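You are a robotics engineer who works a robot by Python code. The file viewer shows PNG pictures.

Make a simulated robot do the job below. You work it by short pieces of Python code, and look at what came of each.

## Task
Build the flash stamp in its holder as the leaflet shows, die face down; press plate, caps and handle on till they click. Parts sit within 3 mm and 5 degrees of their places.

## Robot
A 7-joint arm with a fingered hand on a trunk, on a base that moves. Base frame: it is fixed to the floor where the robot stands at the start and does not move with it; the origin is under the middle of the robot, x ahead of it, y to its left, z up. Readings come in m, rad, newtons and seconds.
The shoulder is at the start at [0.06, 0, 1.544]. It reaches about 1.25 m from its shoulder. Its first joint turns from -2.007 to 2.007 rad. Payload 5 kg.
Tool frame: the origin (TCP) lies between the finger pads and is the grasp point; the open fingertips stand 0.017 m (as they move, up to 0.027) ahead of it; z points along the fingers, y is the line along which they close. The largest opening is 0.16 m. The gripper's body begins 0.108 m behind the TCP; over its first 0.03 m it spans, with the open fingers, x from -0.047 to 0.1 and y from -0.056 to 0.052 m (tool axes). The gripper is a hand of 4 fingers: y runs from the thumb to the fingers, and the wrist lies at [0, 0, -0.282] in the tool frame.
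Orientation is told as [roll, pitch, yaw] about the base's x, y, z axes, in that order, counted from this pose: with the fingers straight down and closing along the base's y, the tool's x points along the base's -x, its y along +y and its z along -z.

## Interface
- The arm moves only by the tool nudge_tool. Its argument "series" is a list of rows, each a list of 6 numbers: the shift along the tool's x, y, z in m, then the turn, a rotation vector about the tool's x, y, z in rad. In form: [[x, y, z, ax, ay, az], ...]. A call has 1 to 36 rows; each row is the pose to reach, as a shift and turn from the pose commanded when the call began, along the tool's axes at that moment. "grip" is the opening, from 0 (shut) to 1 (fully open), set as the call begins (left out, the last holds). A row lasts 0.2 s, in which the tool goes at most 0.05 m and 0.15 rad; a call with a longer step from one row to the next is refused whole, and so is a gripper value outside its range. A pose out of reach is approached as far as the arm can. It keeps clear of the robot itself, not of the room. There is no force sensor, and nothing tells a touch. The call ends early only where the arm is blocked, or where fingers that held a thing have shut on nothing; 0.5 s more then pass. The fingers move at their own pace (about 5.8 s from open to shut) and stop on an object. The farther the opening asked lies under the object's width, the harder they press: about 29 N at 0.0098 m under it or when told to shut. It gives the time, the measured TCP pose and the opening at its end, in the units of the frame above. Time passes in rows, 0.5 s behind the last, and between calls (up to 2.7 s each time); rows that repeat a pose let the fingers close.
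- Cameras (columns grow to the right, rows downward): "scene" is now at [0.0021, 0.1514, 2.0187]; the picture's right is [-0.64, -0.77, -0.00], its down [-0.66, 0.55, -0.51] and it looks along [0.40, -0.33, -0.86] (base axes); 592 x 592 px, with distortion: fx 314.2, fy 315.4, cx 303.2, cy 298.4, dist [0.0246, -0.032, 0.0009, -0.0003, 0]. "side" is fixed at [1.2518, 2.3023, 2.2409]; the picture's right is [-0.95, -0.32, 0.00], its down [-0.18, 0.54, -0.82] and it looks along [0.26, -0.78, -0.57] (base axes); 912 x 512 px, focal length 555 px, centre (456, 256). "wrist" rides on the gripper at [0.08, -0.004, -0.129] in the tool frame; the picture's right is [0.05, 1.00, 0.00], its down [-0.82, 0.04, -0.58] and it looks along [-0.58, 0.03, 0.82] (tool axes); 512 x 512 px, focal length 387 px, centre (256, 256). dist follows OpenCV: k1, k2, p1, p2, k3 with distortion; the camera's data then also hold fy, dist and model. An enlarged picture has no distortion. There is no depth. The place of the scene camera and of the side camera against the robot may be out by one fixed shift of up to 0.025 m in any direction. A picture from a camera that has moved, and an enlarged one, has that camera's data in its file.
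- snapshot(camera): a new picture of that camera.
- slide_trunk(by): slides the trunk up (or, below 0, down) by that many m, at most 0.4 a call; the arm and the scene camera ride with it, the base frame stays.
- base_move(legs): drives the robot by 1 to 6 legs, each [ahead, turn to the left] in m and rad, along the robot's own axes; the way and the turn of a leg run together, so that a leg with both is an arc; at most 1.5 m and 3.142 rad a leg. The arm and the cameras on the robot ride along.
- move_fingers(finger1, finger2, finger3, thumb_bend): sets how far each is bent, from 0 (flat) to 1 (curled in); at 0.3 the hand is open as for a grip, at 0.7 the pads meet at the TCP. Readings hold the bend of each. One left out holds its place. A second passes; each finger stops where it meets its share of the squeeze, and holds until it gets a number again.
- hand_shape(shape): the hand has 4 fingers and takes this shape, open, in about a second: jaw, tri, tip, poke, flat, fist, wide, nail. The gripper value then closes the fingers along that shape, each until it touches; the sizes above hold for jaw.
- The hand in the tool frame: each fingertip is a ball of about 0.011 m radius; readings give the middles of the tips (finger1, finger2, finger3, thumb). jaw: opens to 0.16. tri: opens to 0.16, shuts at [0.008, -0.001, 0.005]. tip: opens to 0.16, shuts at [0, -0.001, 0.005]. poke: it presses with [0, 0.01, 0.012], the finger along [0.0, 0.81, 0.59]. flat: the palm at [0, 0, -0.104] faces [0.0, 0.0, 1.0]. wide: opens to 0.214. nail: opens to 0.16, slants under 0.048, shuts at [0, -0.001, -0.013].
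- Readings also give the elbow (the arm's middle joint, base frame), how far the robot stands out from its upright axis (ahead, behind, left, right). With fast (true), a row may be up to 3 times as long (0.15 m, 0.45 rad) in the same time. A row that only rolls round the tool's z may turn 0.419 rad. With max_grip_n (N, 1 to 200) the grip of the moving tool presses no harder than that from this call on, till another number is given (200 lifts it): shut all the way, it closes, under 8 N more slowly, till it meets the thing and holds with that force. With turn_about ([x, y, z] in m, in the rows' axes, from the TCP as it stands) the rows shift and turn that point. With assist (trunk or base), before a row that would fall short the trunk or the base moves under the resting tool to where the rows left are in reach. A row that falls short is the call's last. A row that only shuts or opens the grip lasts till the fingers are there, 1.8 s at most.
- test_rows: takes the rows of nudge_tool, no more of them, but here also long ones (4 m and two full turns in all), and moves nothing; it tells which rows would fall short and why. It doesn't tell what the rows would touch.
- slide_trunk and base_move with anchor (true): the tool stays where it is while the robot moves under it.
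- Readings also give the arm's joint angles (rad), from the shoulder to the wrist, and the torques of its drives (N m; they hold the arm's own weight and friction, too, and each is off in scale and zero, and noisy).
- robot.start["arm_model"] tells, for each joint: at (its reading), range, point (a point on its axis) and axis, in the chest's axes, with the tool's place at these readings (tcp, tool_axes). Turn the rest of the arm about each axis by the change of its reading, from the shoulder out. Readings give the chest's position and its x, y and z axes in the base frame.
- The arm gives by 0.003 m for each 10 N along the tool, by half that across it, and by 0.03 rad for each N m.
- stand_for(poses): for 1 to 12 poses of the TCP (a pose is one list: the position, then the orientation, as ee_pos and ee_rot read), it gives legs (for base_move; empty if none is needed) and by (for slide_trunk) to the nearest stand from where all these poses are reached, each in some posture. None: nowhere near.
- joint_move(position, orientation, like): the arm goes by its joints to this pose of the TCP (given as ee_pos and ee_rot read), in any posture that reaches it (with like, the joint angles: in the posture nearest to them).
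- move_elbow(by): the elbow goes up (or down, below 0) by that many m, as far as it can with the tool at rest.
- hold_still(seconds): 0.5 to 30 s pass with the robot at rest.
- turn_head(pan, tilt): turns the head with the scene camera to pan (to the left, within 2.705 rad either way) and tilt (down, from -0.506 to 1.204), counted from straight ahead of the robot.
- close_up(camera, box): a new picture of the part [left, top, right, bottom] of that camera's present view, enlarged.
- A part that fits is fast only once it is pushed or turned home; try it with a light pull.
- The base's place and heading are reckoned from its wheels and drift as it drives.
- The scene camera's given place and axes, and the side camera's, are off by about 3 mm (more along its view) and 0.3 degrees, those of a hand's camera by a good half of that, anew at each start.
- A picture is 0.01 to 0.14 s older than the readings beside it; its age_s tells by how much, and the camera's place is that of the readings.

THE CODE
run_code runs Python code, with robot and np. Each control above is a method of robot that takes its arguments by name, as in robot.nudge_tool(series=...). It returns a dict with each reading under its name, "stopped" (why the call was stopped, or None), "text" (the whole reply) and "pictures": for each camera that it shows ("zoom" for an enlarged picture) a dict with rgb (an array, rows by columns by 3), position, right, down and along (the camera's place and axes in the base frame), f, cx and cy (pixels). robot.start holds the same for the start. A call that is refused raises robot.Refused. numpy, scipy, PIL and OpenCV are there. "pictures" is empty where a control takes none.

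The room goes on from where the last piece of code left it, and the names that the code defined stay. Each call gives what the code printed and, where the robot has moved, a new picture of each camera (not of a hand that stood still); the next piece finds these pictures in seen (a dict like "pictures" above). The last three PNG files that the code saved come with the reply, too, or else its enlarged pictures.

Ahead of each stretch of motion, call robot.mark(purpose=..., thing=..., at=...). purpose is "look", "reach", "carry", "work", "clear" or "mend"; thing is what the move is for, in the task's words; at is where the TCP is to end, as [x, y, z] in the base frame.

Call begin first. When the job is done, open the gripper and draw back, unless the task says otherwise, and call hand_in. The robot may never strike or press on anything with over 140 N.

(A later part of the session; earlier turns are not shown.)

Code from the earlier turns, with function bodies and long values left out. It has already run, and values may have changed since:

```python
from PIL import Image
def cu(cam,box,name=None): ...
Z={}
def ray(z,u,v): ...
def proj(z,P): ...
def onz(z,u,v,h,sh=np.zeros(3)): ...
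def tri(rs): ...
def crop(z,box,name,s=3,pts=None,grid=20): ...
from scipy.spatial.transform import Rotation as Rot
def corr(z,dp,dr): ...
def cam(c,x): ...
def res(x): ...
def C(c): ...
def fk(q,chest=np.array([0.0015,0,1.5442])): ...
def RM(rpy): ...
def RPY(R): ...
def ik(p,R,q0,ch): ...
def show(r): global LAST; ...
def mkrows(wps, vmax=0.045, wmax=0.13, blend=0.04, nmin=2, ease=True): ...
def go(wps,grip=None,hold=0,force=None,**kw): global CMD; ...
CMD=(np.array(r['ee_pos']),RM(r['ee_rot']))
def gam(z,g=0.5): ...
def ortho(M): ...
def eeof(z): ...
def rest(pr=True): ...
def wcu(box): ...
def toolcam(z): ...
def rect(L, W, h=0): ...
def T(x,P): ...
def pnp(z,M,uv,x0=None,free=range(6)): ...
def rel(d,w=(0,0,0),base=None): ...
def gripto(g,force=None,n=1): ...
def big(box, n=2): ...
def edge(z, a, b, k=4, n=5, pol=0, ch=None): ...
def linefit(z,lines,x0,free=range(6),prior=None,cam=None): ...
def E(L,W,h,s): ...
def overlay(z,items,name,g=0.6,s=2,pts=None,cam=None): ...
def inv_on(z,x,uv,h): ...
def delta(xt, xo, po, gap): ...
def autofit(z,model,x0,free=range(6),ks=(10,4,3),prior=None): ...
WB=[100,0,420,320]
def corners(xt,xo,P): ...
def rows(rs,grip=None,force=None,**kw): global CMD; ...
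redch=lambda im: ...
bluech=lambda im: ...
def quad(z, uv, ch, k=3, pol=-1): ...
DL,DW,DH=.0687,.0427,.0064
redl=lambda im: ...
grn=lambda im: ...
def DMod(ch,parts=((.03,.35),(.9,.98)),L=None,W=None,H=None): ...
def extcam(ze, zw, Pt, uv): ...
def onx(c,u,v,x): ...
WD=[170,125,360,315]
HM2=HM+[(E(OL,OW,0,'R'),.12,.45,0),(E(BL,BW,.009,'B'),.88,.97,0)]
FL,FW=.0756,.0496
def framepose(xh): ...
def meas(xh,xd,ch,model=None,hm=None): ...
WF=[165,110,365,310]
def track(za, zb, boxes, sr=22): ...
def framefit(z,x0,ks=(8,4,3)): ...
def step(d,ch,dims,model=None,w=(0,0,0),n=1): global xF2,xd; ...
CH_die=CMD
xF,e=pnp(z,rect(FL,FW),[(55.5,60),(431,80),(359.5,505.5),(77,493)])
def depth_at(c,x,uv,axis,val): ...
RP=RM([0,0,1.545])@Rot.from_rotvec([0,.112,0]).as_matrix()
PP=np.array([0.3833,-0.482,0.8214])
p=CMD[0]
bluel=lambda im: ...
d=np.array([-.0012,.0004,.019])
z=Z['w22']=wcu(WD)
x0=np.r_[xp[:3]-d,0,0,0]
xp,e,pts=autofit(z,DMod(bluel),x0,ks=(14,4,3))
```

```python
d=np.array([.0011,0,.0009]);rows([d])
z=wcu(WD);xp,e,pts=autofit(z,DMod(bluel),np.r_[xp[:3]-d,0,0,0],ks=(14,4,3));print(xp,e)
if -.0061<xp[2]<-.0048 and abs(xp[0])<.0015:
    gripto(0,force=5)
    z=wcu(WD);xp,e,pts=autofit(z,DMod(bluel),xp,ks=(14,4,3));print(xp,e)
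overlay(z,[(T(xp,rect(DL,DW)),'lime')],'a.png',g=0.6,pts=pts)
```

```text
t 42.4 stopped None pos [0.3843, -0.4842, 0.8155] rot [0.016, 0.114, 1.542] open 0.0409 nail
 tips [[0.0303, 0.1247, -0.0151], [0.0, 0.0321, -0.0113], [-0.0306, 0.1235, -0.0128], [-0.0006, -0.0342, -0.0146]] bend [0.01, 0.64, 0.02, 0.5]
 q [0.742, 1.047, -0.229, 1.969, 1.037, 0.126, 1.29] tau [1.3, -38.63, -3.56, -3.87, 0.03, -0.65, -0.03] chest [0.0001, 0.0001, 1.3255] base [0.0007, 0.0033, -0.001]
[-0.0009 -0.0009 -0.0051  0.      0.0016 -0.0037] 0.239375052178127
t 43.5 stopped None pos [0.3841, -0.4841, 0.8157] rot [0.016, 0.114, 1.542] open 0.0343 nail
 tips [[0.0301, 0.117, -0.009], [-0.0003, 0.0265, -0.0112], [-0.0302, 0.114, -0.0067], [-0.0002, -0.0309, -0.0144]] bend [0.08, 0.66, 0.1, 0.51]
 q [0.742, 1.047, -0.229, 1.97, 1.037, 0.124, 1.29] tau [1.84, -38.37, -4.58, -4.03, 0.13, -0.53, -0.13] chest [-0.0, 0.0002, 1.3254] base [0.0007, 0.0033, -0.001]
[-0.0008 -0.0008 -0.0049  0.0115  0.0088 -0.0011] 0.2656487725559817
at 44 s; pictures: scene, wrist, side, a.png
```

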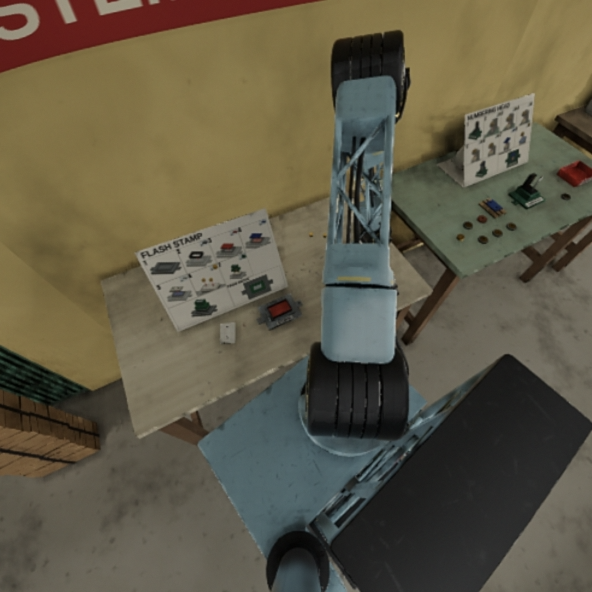

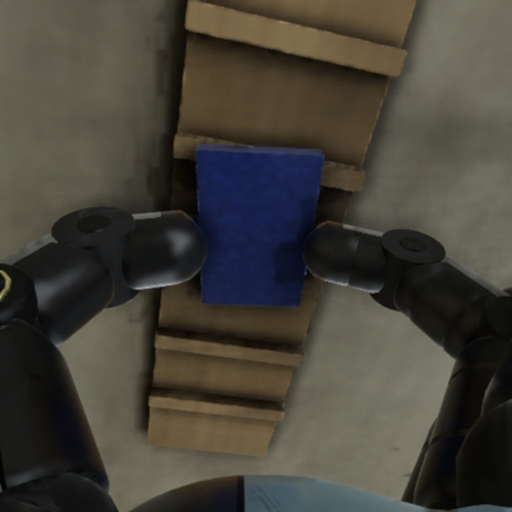

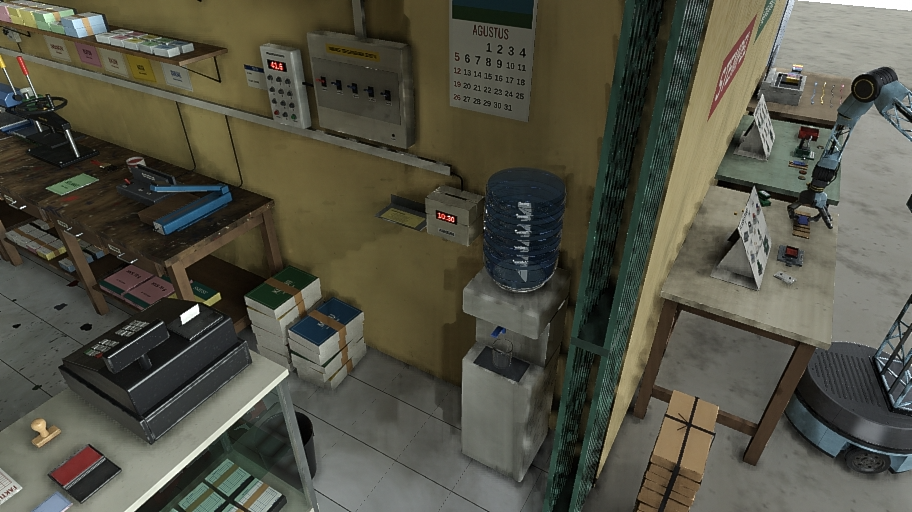

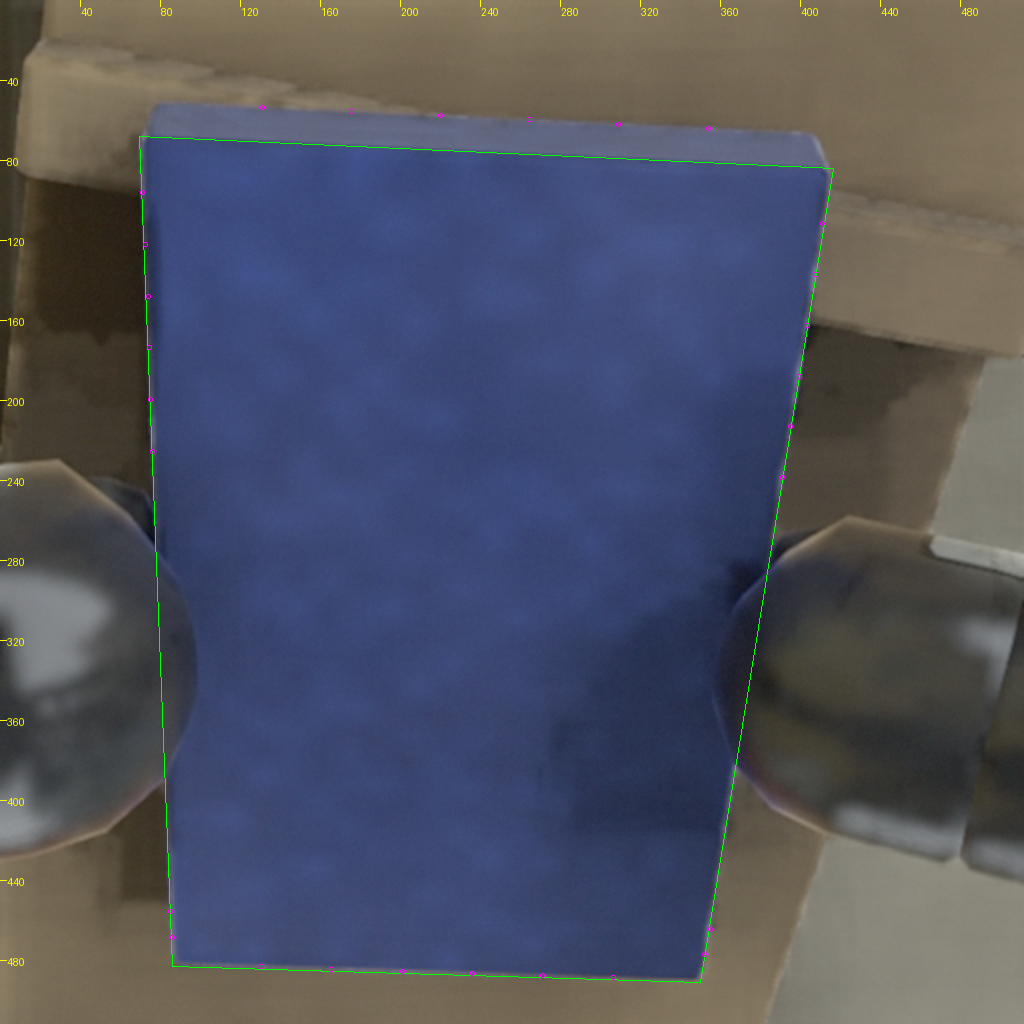

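```python
w=rel([.0004,-.0002,-.0075],base=CH_die);p=CMD[0]
robot.mark(purpose='carry',thing='ink pad',at=CH_die[0].tolist())
def go2(wps,pre=(),post=(),grip=None,**kw):
    # slow first rows (pre), a flowing middle, slow last rows (post), all in one call
    global CMD
    C0=CMD;poses=list(pre)
    if poses: CMD=poses[-1]
    poses+=[rel(r[:3],r[3:]) for r in mkrows(wps,**kw)]+list(post);CMD=C0
    rs=[np.r_[C0[1].T@(p-C0[0]),Rot.from_matrix(C0[1].T@R).as_rotvec()] for p,R in poses]
    r=rows(rs,grip=grip);print(' rows',len(rs),'err',np.array(r['ee_pos'])-CMD[0]);return r
def up(P,h): return (P[0]+[0,0,h],P[1])
go2([([p[0],p[1],0.872],CMD[1]),([w[0][0]-0.002,w[0][1]-0.008,0.872],w[1]),up(w,.010)],pre=[up(CMD,.005),up(CMD,.013)],post=[up(w,.004),w],vmax=0.035,blend=0.04)
z=Z['f']=wcu(WF)
xd,e,p1=autofit(z,DMod(bluel),xp,ks=(10,4,3));print('part',xd,e)
zh=wcu(WB)
xh,e,p2=autofit(zh,HM2[:7]+HM2[9:10],[-.0013,-.0008,.0182,-.003,-.001,0],ks=(10,4),free=[0,1,2,5])
xh,e,p2=autofit(zh,HM2,xh,ks=(4,3),prior=lambda x:[(x[3]+.003)/.003,(x[4]+.001)/.003]);print(framepose(xh),e)
xF2,e,pts=framefit(z,framepose(xh),ks=(5,3));print('frame',xF2,e)
c=corners(xF2,xd,rect(DL,DW,DH))*1000;print(c,c.mean(0))
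overlay(z,[],'a.png',g=0.45,pts=np.r_[pts,p1])
```

```text
t 47.5 stopped None pos [0.4817, -0.1445, 0.8402] rot [-0.003, 0.003, 1.361] open 0.034 nail
 tips [[0.0302, 0.1002, 0.0015], [-0.0003, 0.0265, -0.0112], [-0.0304, 0.1004, 0.002], [-0.0002, -0.0309, -0.0144]] bend [0.22, 0.66, 0.22, 0.51]
 q [0.55, 0.962, 0.23, 2.26, 1.218, -0.204, 1.724] tau [2.01, -33.61, 3.48, -0.79, 0.12, -0.36, 0.01] chest [0.0002, 0.0004, 1.3253] base [0.0007, 0.0033, -0.001]
 rows 18 err [0.0002 0.0011 0.0007]
part [-0.0007 -0.0009 -0.0047  0.0075  0.0098 -0.0011] 0.1864705457362825
[ 0.0004  0.0006  0.0067 -0.0044 -0.0004  0.0019] 0.40646412095757206
frame [-0.0001  0.0007  0.007  -0.0033 -0.0036  0.0031] 1.1496133316490502
[[ 33.6358 -23.0912  -6.0604]
 [ 33.8163  19.606   -5.5986]
 [-34.8769  19.8864  -4.6772]
 [-35.0574 -22.8107  -5.139 ]] [-0.6205 -1.6024 -5.3688]
at 48 s; pictures: scene, wrist, side, a.png
```

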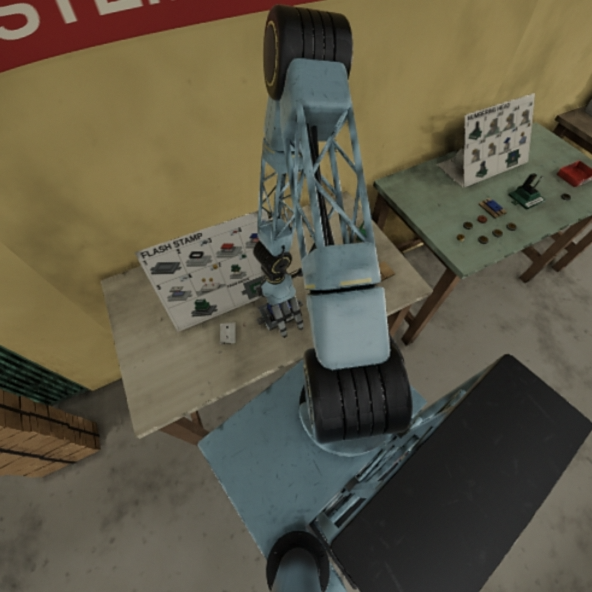

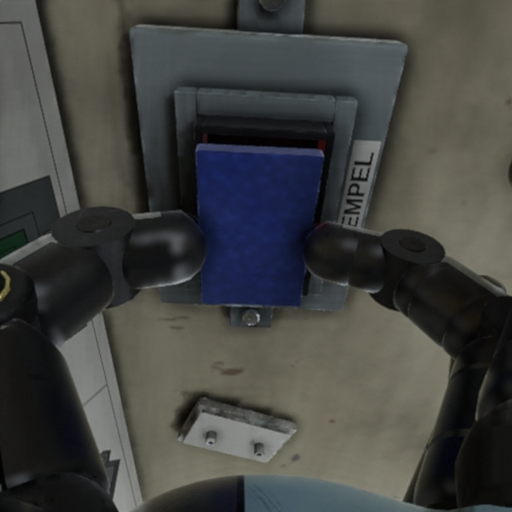

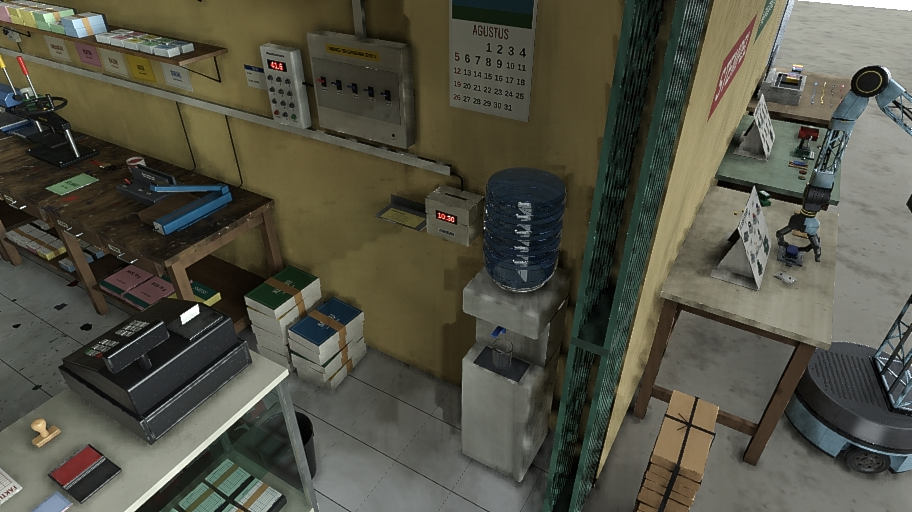

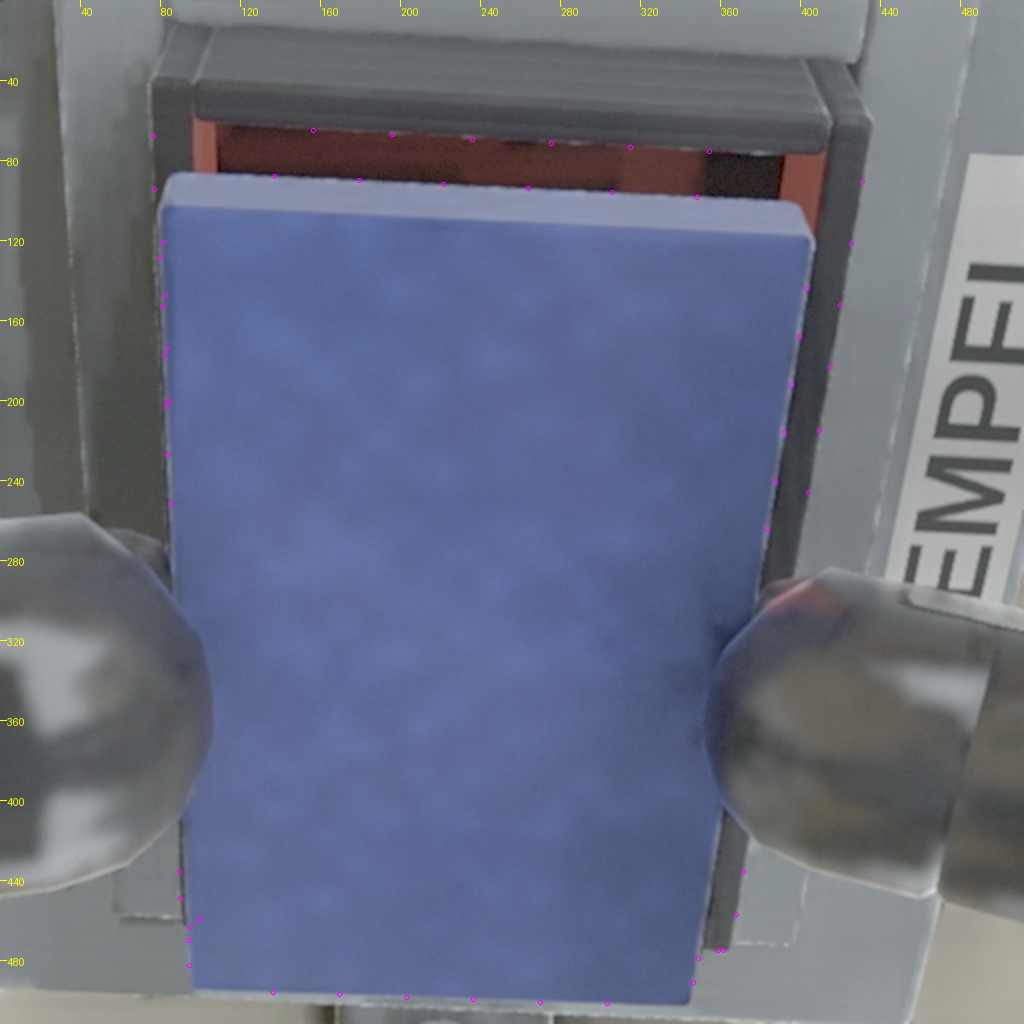

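```python
step([.0006,.0012,.0038],bluel,(DL,DW,DH),n=2)
```

```text
t 48.2 stopped None pos [0.4787, -0.1465, 0.8352] rot [-0.003, 0.003, 1.361] open 0.034 nail
 tips [[0.0302, 0.1002, 0.0015], [-0.0003, 0.0265, -0.0112], [-0.0304, 0.1004, 0.002], [-0.0002, -0.0309, -0.0144]] bend [0.22, 0.66, 0.22, 0.51]
 q [0.569, 0.974, 0.248, 2.262, 1.19, -0.222, 1.74] tau [1.95, -34.44, 4.22, -1.26, 0.16, -0.35, -0.03] chest [-0.0, 0.0003, 1.3252] base [0.0007, 0.0033, -0.001]
frame [-0.0014 -0.002   0.0025 -0.0034 -0.0037  0.0008] 0.5428862880914879
part [-0.0007 -0.0009 -0.0048  0.0074  0.0101 -0.0013] 0.12763093903850475
[[ 35.0782 -20.3163  -1.5619]
 [ 35.1728  22.3811  -1.1036]
 [-33.5205  22.5232  -0.1544]
 [-33.6151 -20.1742  -0.6127]] [ 0.7789  1.1034 -0.8581]
at 48 s; pictures: scene, wrist, side, a.png
```

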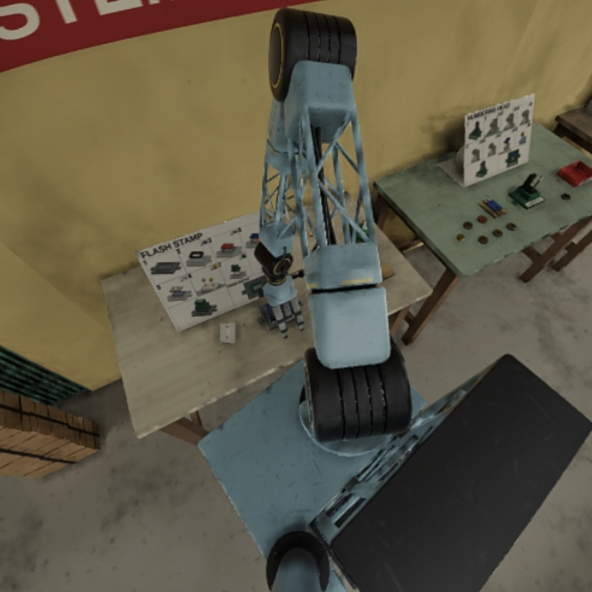

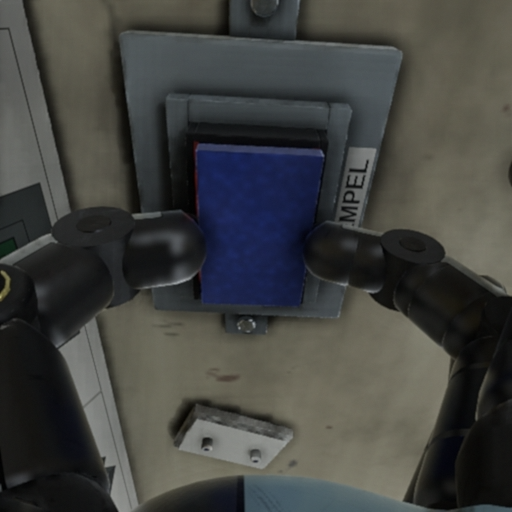

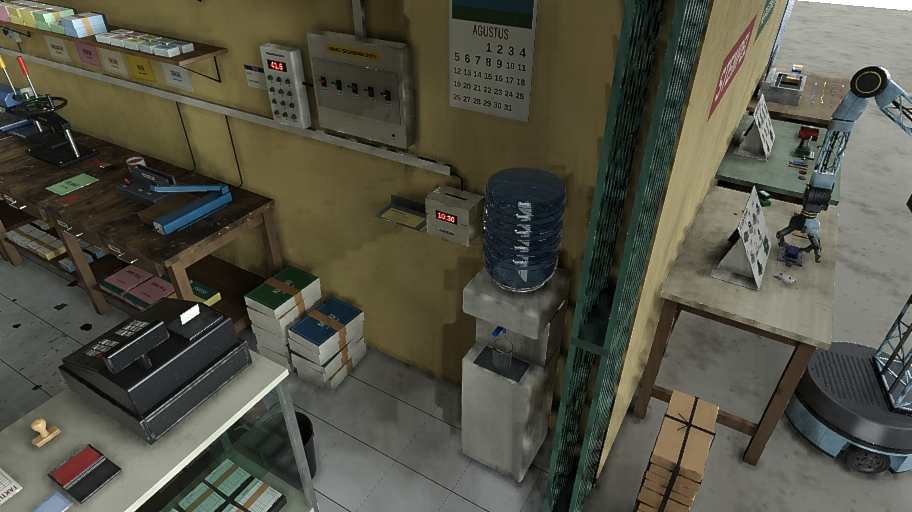

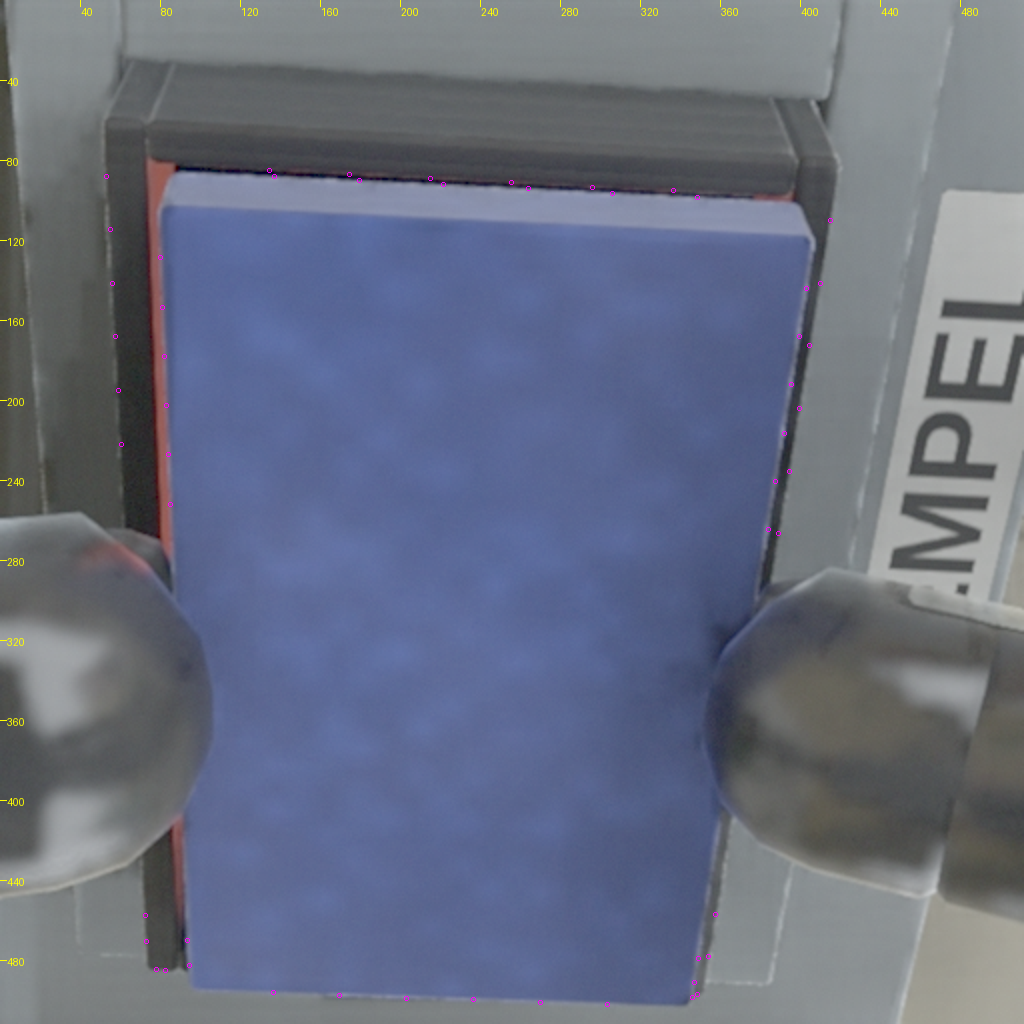

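```python
step([-.0004,-.0009,.0004],bluel,(DL,DW,DH),n=1)
```

```text
t 48.8 stopped None pos [0.481, -0.1438, 0.8335] rot [-0.003, 0.001, 1.361] open 0.034 nail
 tips [[0.0302, 0.1002, 0.0015], [-0.0003, 0.0265, -0.0112], [-0.0304, 0.1004, 0.002], [-0.0002, -0.0309, -0.0144]] bend [0.22, 0.66, 0.22, 0.51]
 q [0.564, 0.976, 0.244, 2.257, 1.196, -0.218, 1.737] tau [1.67, -34.16, 4.46, -1.12, 0.16, -0.4, -0.03] chest [0.0001, 0.0004, 1.3252] base [0.0007, 0.0033, -0.001]
frame [-0.0005 -0.0003  0.0015 -0.003  -0.0024  0.0011] 0.17785967270745306
part [-0.0007 -0.0009 -0.0047  0.0082  0.0091 -0.0015] 0.16039077811984795
[[ 34.0981 -22.0471  -0.4293]
 [ 34.2109  20.6501   0.0486]
 [-34.4843  20.8228   0.8389]
 [-34.5971 -21.8744   0.361 ]] [-0.1931 -0.6121  0.2048]
at 49 s; pictures: scene, wrist, side, a.png
```

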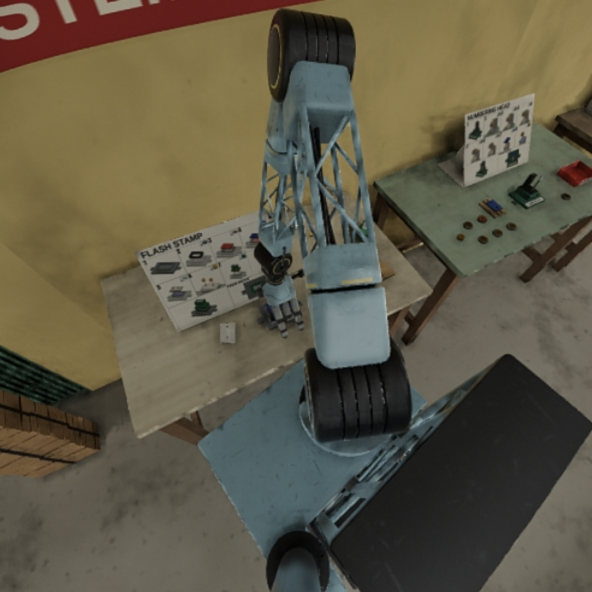

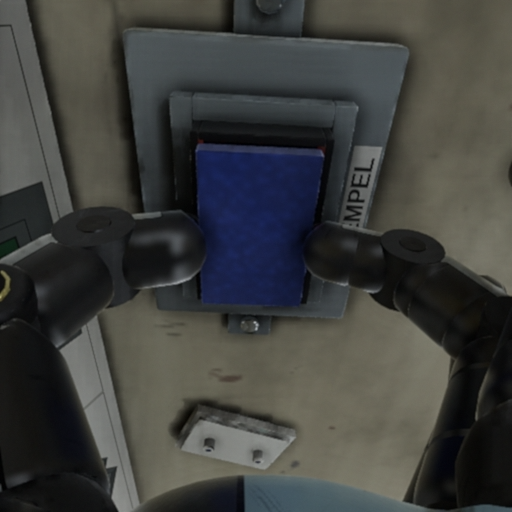

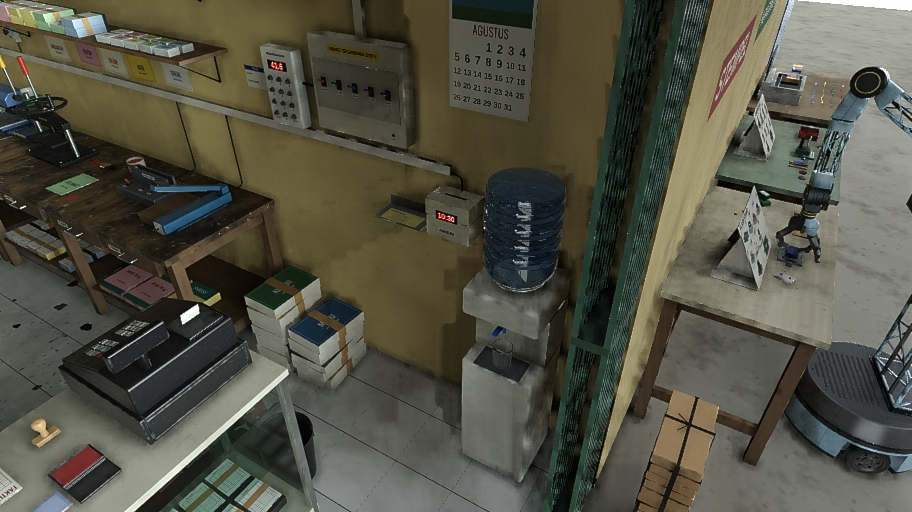

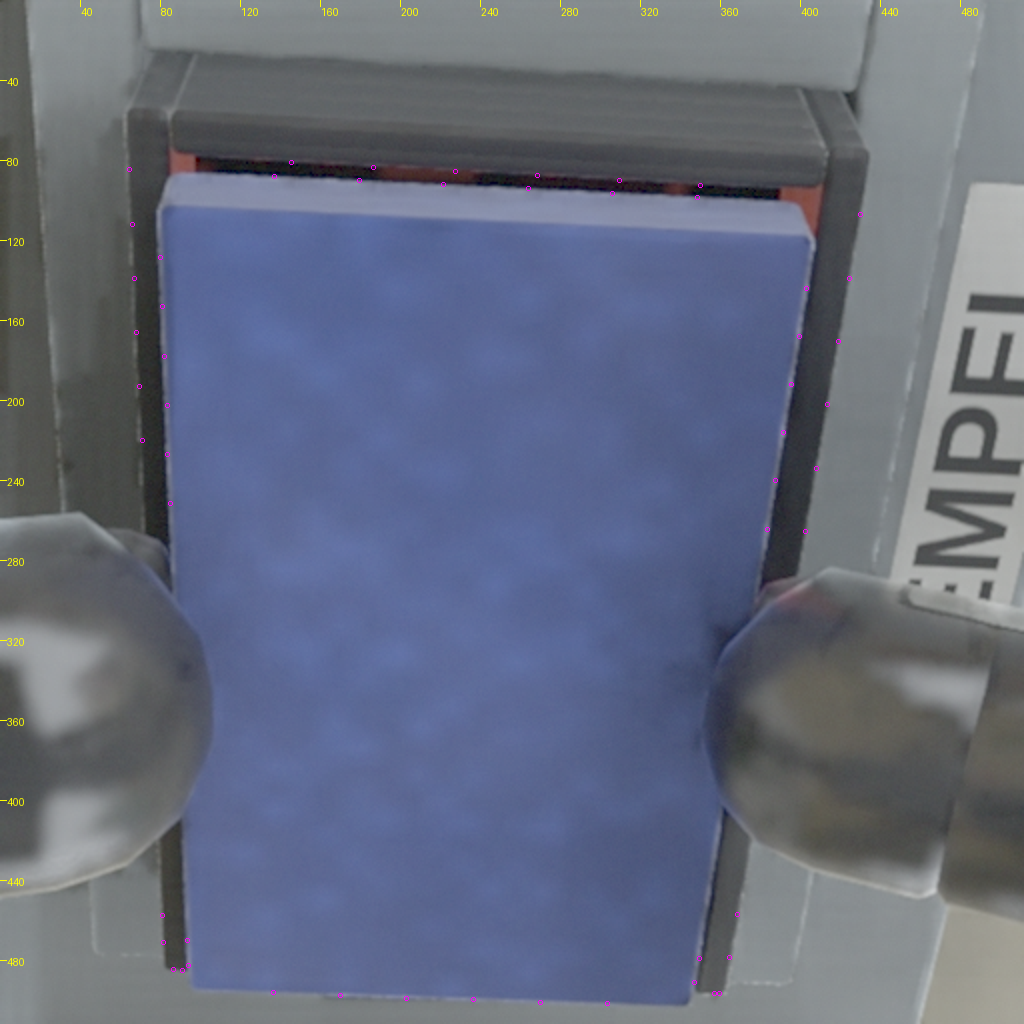

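```python
step([.0001,.00035,.0018],bluel,(DL,DW,DH),n=2)
z=cu('side',[778,238,818,260]);Image.fromarray(gam(z,0.6)['rgb']).save('c.png')
```

```text
t 49.4 stopped None pos [0.4817, -0.1449, 0.8331] rot [-0.003, 0.003, 1.361] open 0.034 nail
 tips [[0.0302, 0.1002, 0.0015], [-0.0003, 0.0265, -0.0112], [-0.0304, 0.1004, 0.002], [-0.0002, -0.0309, -0.0144]] bend [0.22, 0.66, 0.22, 0.51]
 q [0.567, 0.979, 0.246, 2.255, 1.192, -0.222, 1.738] tau [2.26, -33.34, 2.51, -0.94, 0.09, -0.38, 0.06] chest [0.0001, 0.0002, 1.3252] base [0.0007, 0.0033, -0.001]
frame [-0.0007 -0.0004  0.0003 -0.003  -0.0031  0.0007] 0.2824243077535962
part [-0.0008 -0.0009 -0.0046  0.0064  0.0092 -0.0015] 0.20833564134054433
[[ 34.1864 -21.974    0.8789]
 [ 34.2854  20.7241   1.2781]
 [-34.4092  20.8753   2.1262]
 [-34.5082 -21.8227   1.727 ]] [-0.1114 -0.5493  1.5025]
at 49 s; pictures: scene, wrist, side, a.png, c.png
```

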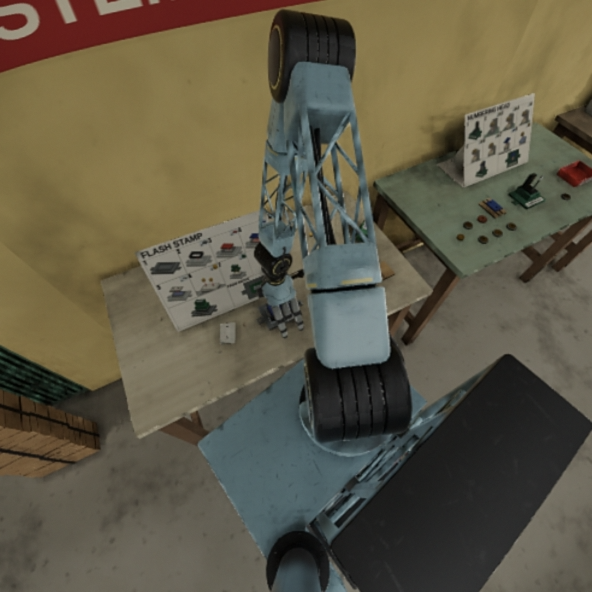

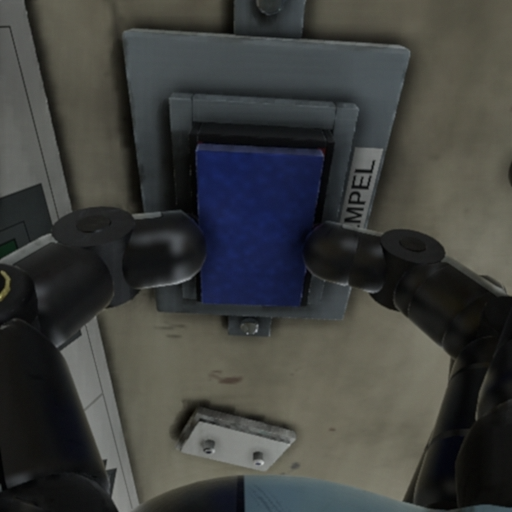

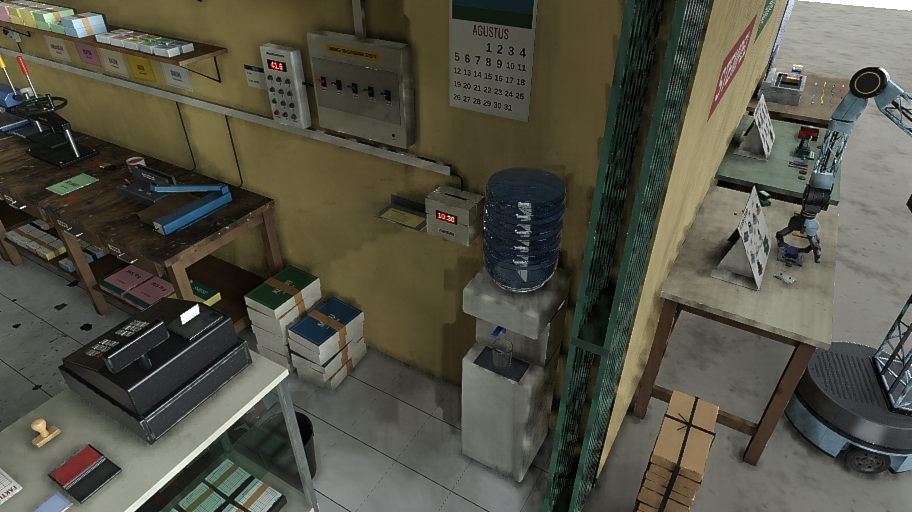

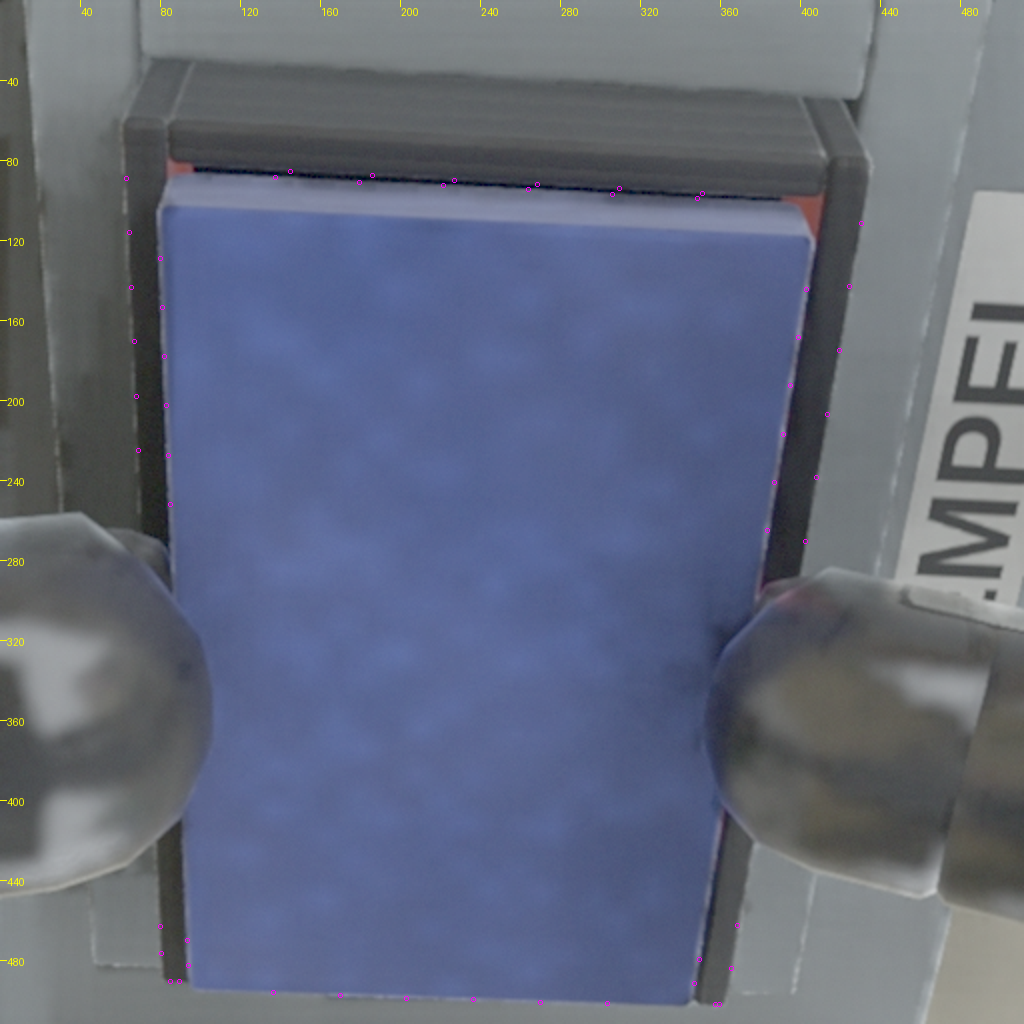

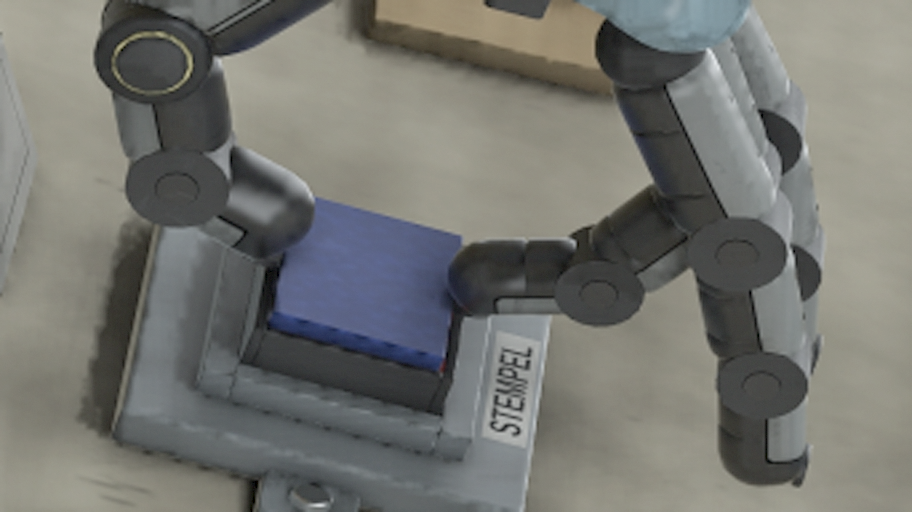

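```python
xb=xd.copy()
step([0,.0003,.0011],bluel,(DL,DW,DH),n=1)
if abs(xd[2]-xb[2])<.0004 and abs(xd[3]-xb[3])<.015:
    robot.mark(purpose='clear',thing='ink pad',at=CMD[0].tolist())
    gripto(0.245)
CH_pad=CMD
z=Z['w30']=wcu(WF);overlay(z,[],'b.png',g=0.5)
z=cu('side',[778,238,818,260]);Image.fromarray(gam(z,0.6)['rgb']).save('c.png')
```

```text
t 49.8 stopped None pos [0.4813, -0.145, 0.8305] rot [-0.003, 0.003, 1.361] open 0.034 nail
 tips [[0.0302, 0.1002, 0.0015], [-0.0003, 0.0265, -0.0112], [-0.0304, 0.1004, 0.002], [-0.0002, -0.0309, -0.0144]] bend [0.22, 0.66, 0.22, 0.51]
 q [0.569, 0.983, 0.248, 2.253, 1.189, -0.223, 1.74] tau [2.97, -34.09, 4.36, -1.61, 0.04, -0.45, -0.1] chest [0.0001, 0.0002, 1.3252] base [0.0007, 0.0033, -0.001]
frame [-0.0003 -0.0004 -0.0013 -0.0032 -0.0085  0.001 ] 0.8426565608547739
part [-0.002  -0.0008 -0.0042  0.0005  0.0286 -0.0009] 0.7626283305112334
[[ 32.8233 -21.914    2.207 ]
 [ 32.9043  20.7856   2.3637]
 [-35.7482  20.9065   4.9144]
 [-35.8292 -21.7932   4.7577]] [-1.4625 -0.5038  3.5607]
at 50 s; pictures: scene, wrist, side, a.png, b.png, c.png
```

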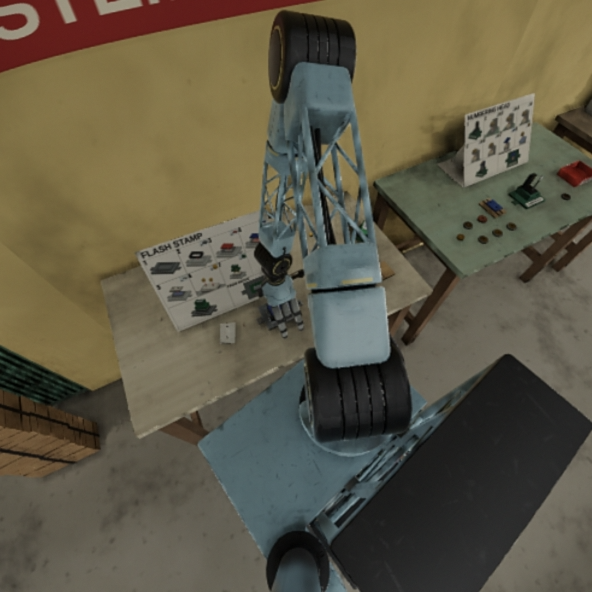

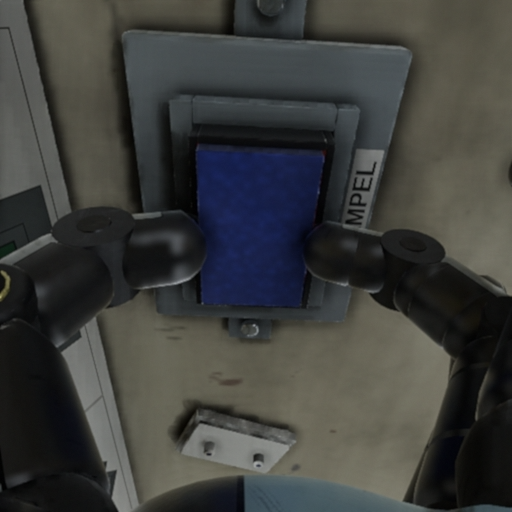

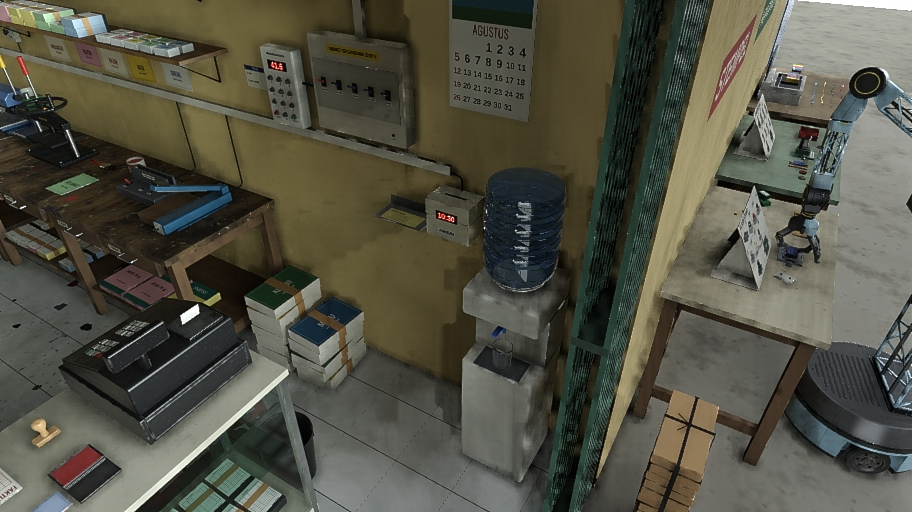

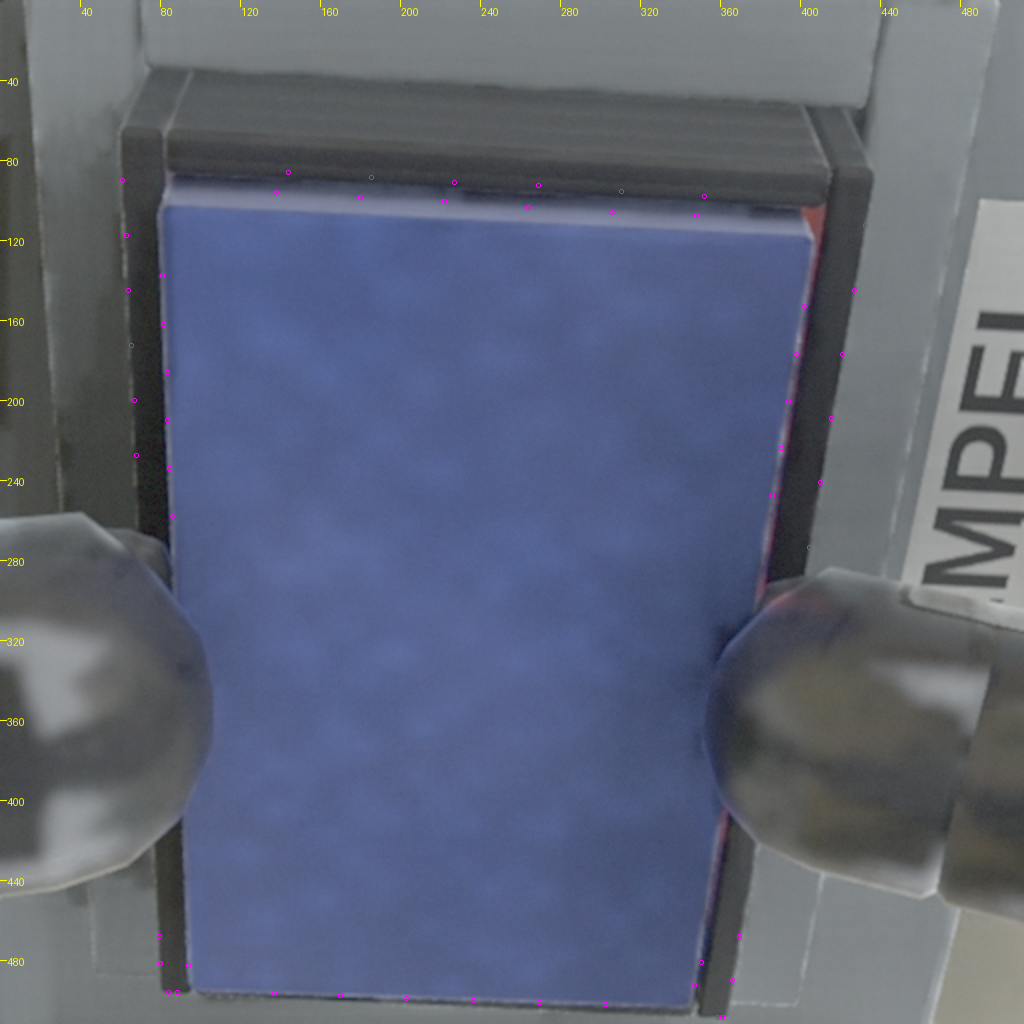

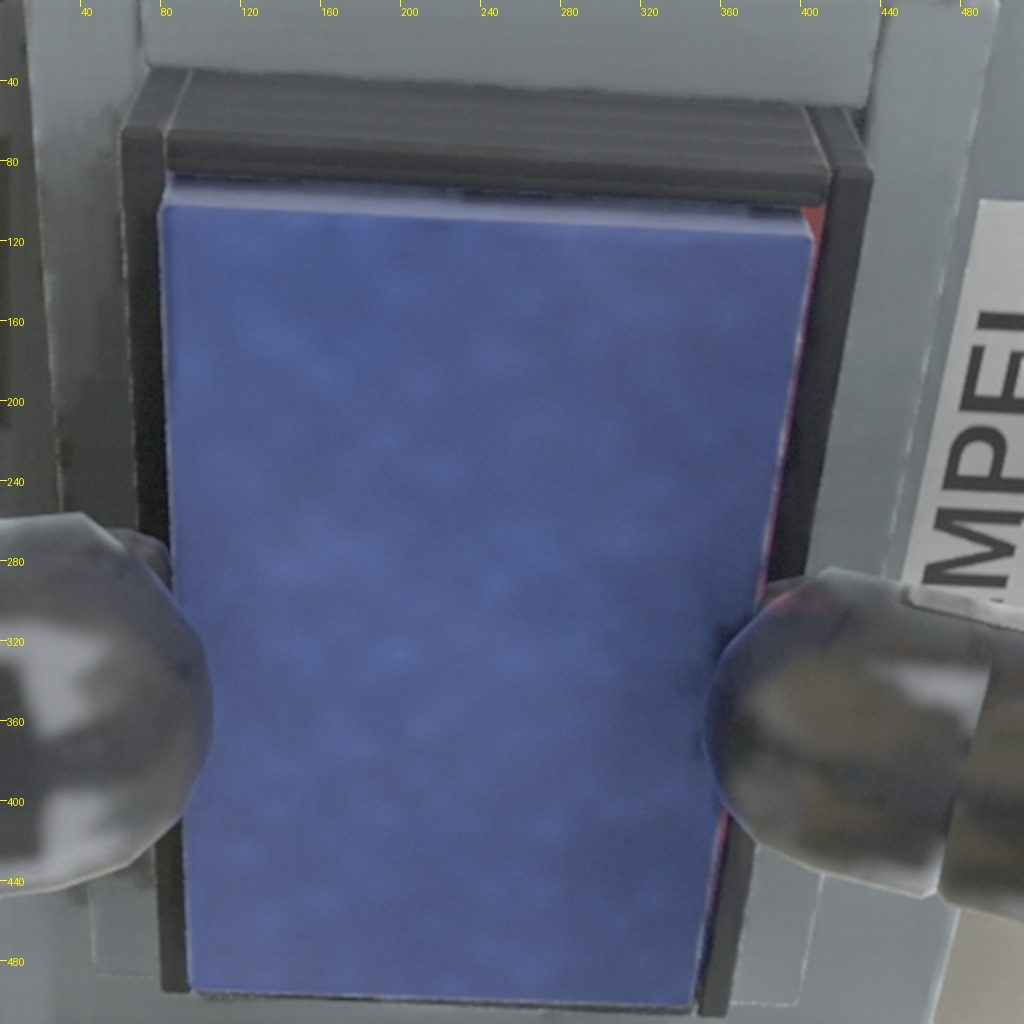

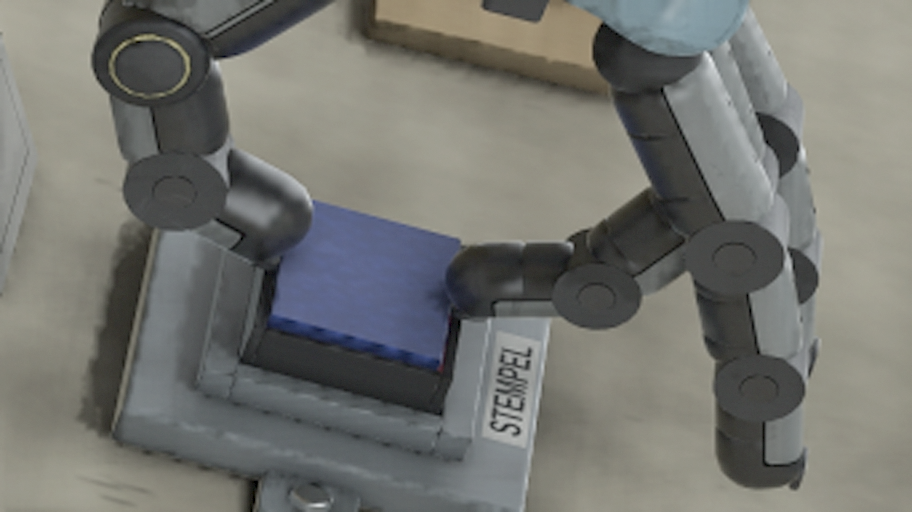

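```python
robot.mark(purpose='clear',thing='ink pad',at=CMD[0].tolist())
gripto(0.245)
z=Z['w30']=wcu(WF);overlay(z,[],'a.png',g=0.5)
z=Z['w30p']=wcu([172,375,302,505]);overlay(z,[],'b.png',g=0.8)
z=Z['side30']=cu('side',[766,264,806,286]);Image.fromarray(gam(z,0.8)['rgb']).save('c.png')
```

```text
t 51.2 stopped None pos [0.4813, -0.1448, 0.8306] rot [-0.003, 0.003, 1.361] open 0.0378 nail
 tips [[0.0298, 0.1233, -0.0124], [0.0, 0.0311, -0.0113], [-0.03, 0.1226, -0.0133], [-0.0003, -0.0322, -0.0143]] bend [0.03, 0.65, 0.04, 0.5]
 q [0.569, 0.983, 0.248, 2.253, 1.189, -0.223, 1.74] tau [1.19, -35.27, 3.5, -0.86, 0.17, -0.41, 0.0] chest [-0.0, 0.0003, 1.3252] base [0.0007, 0.0033, -0.001]
at 51 s; pictures: scene, wrist, side, a.png, b.png, c.png
```

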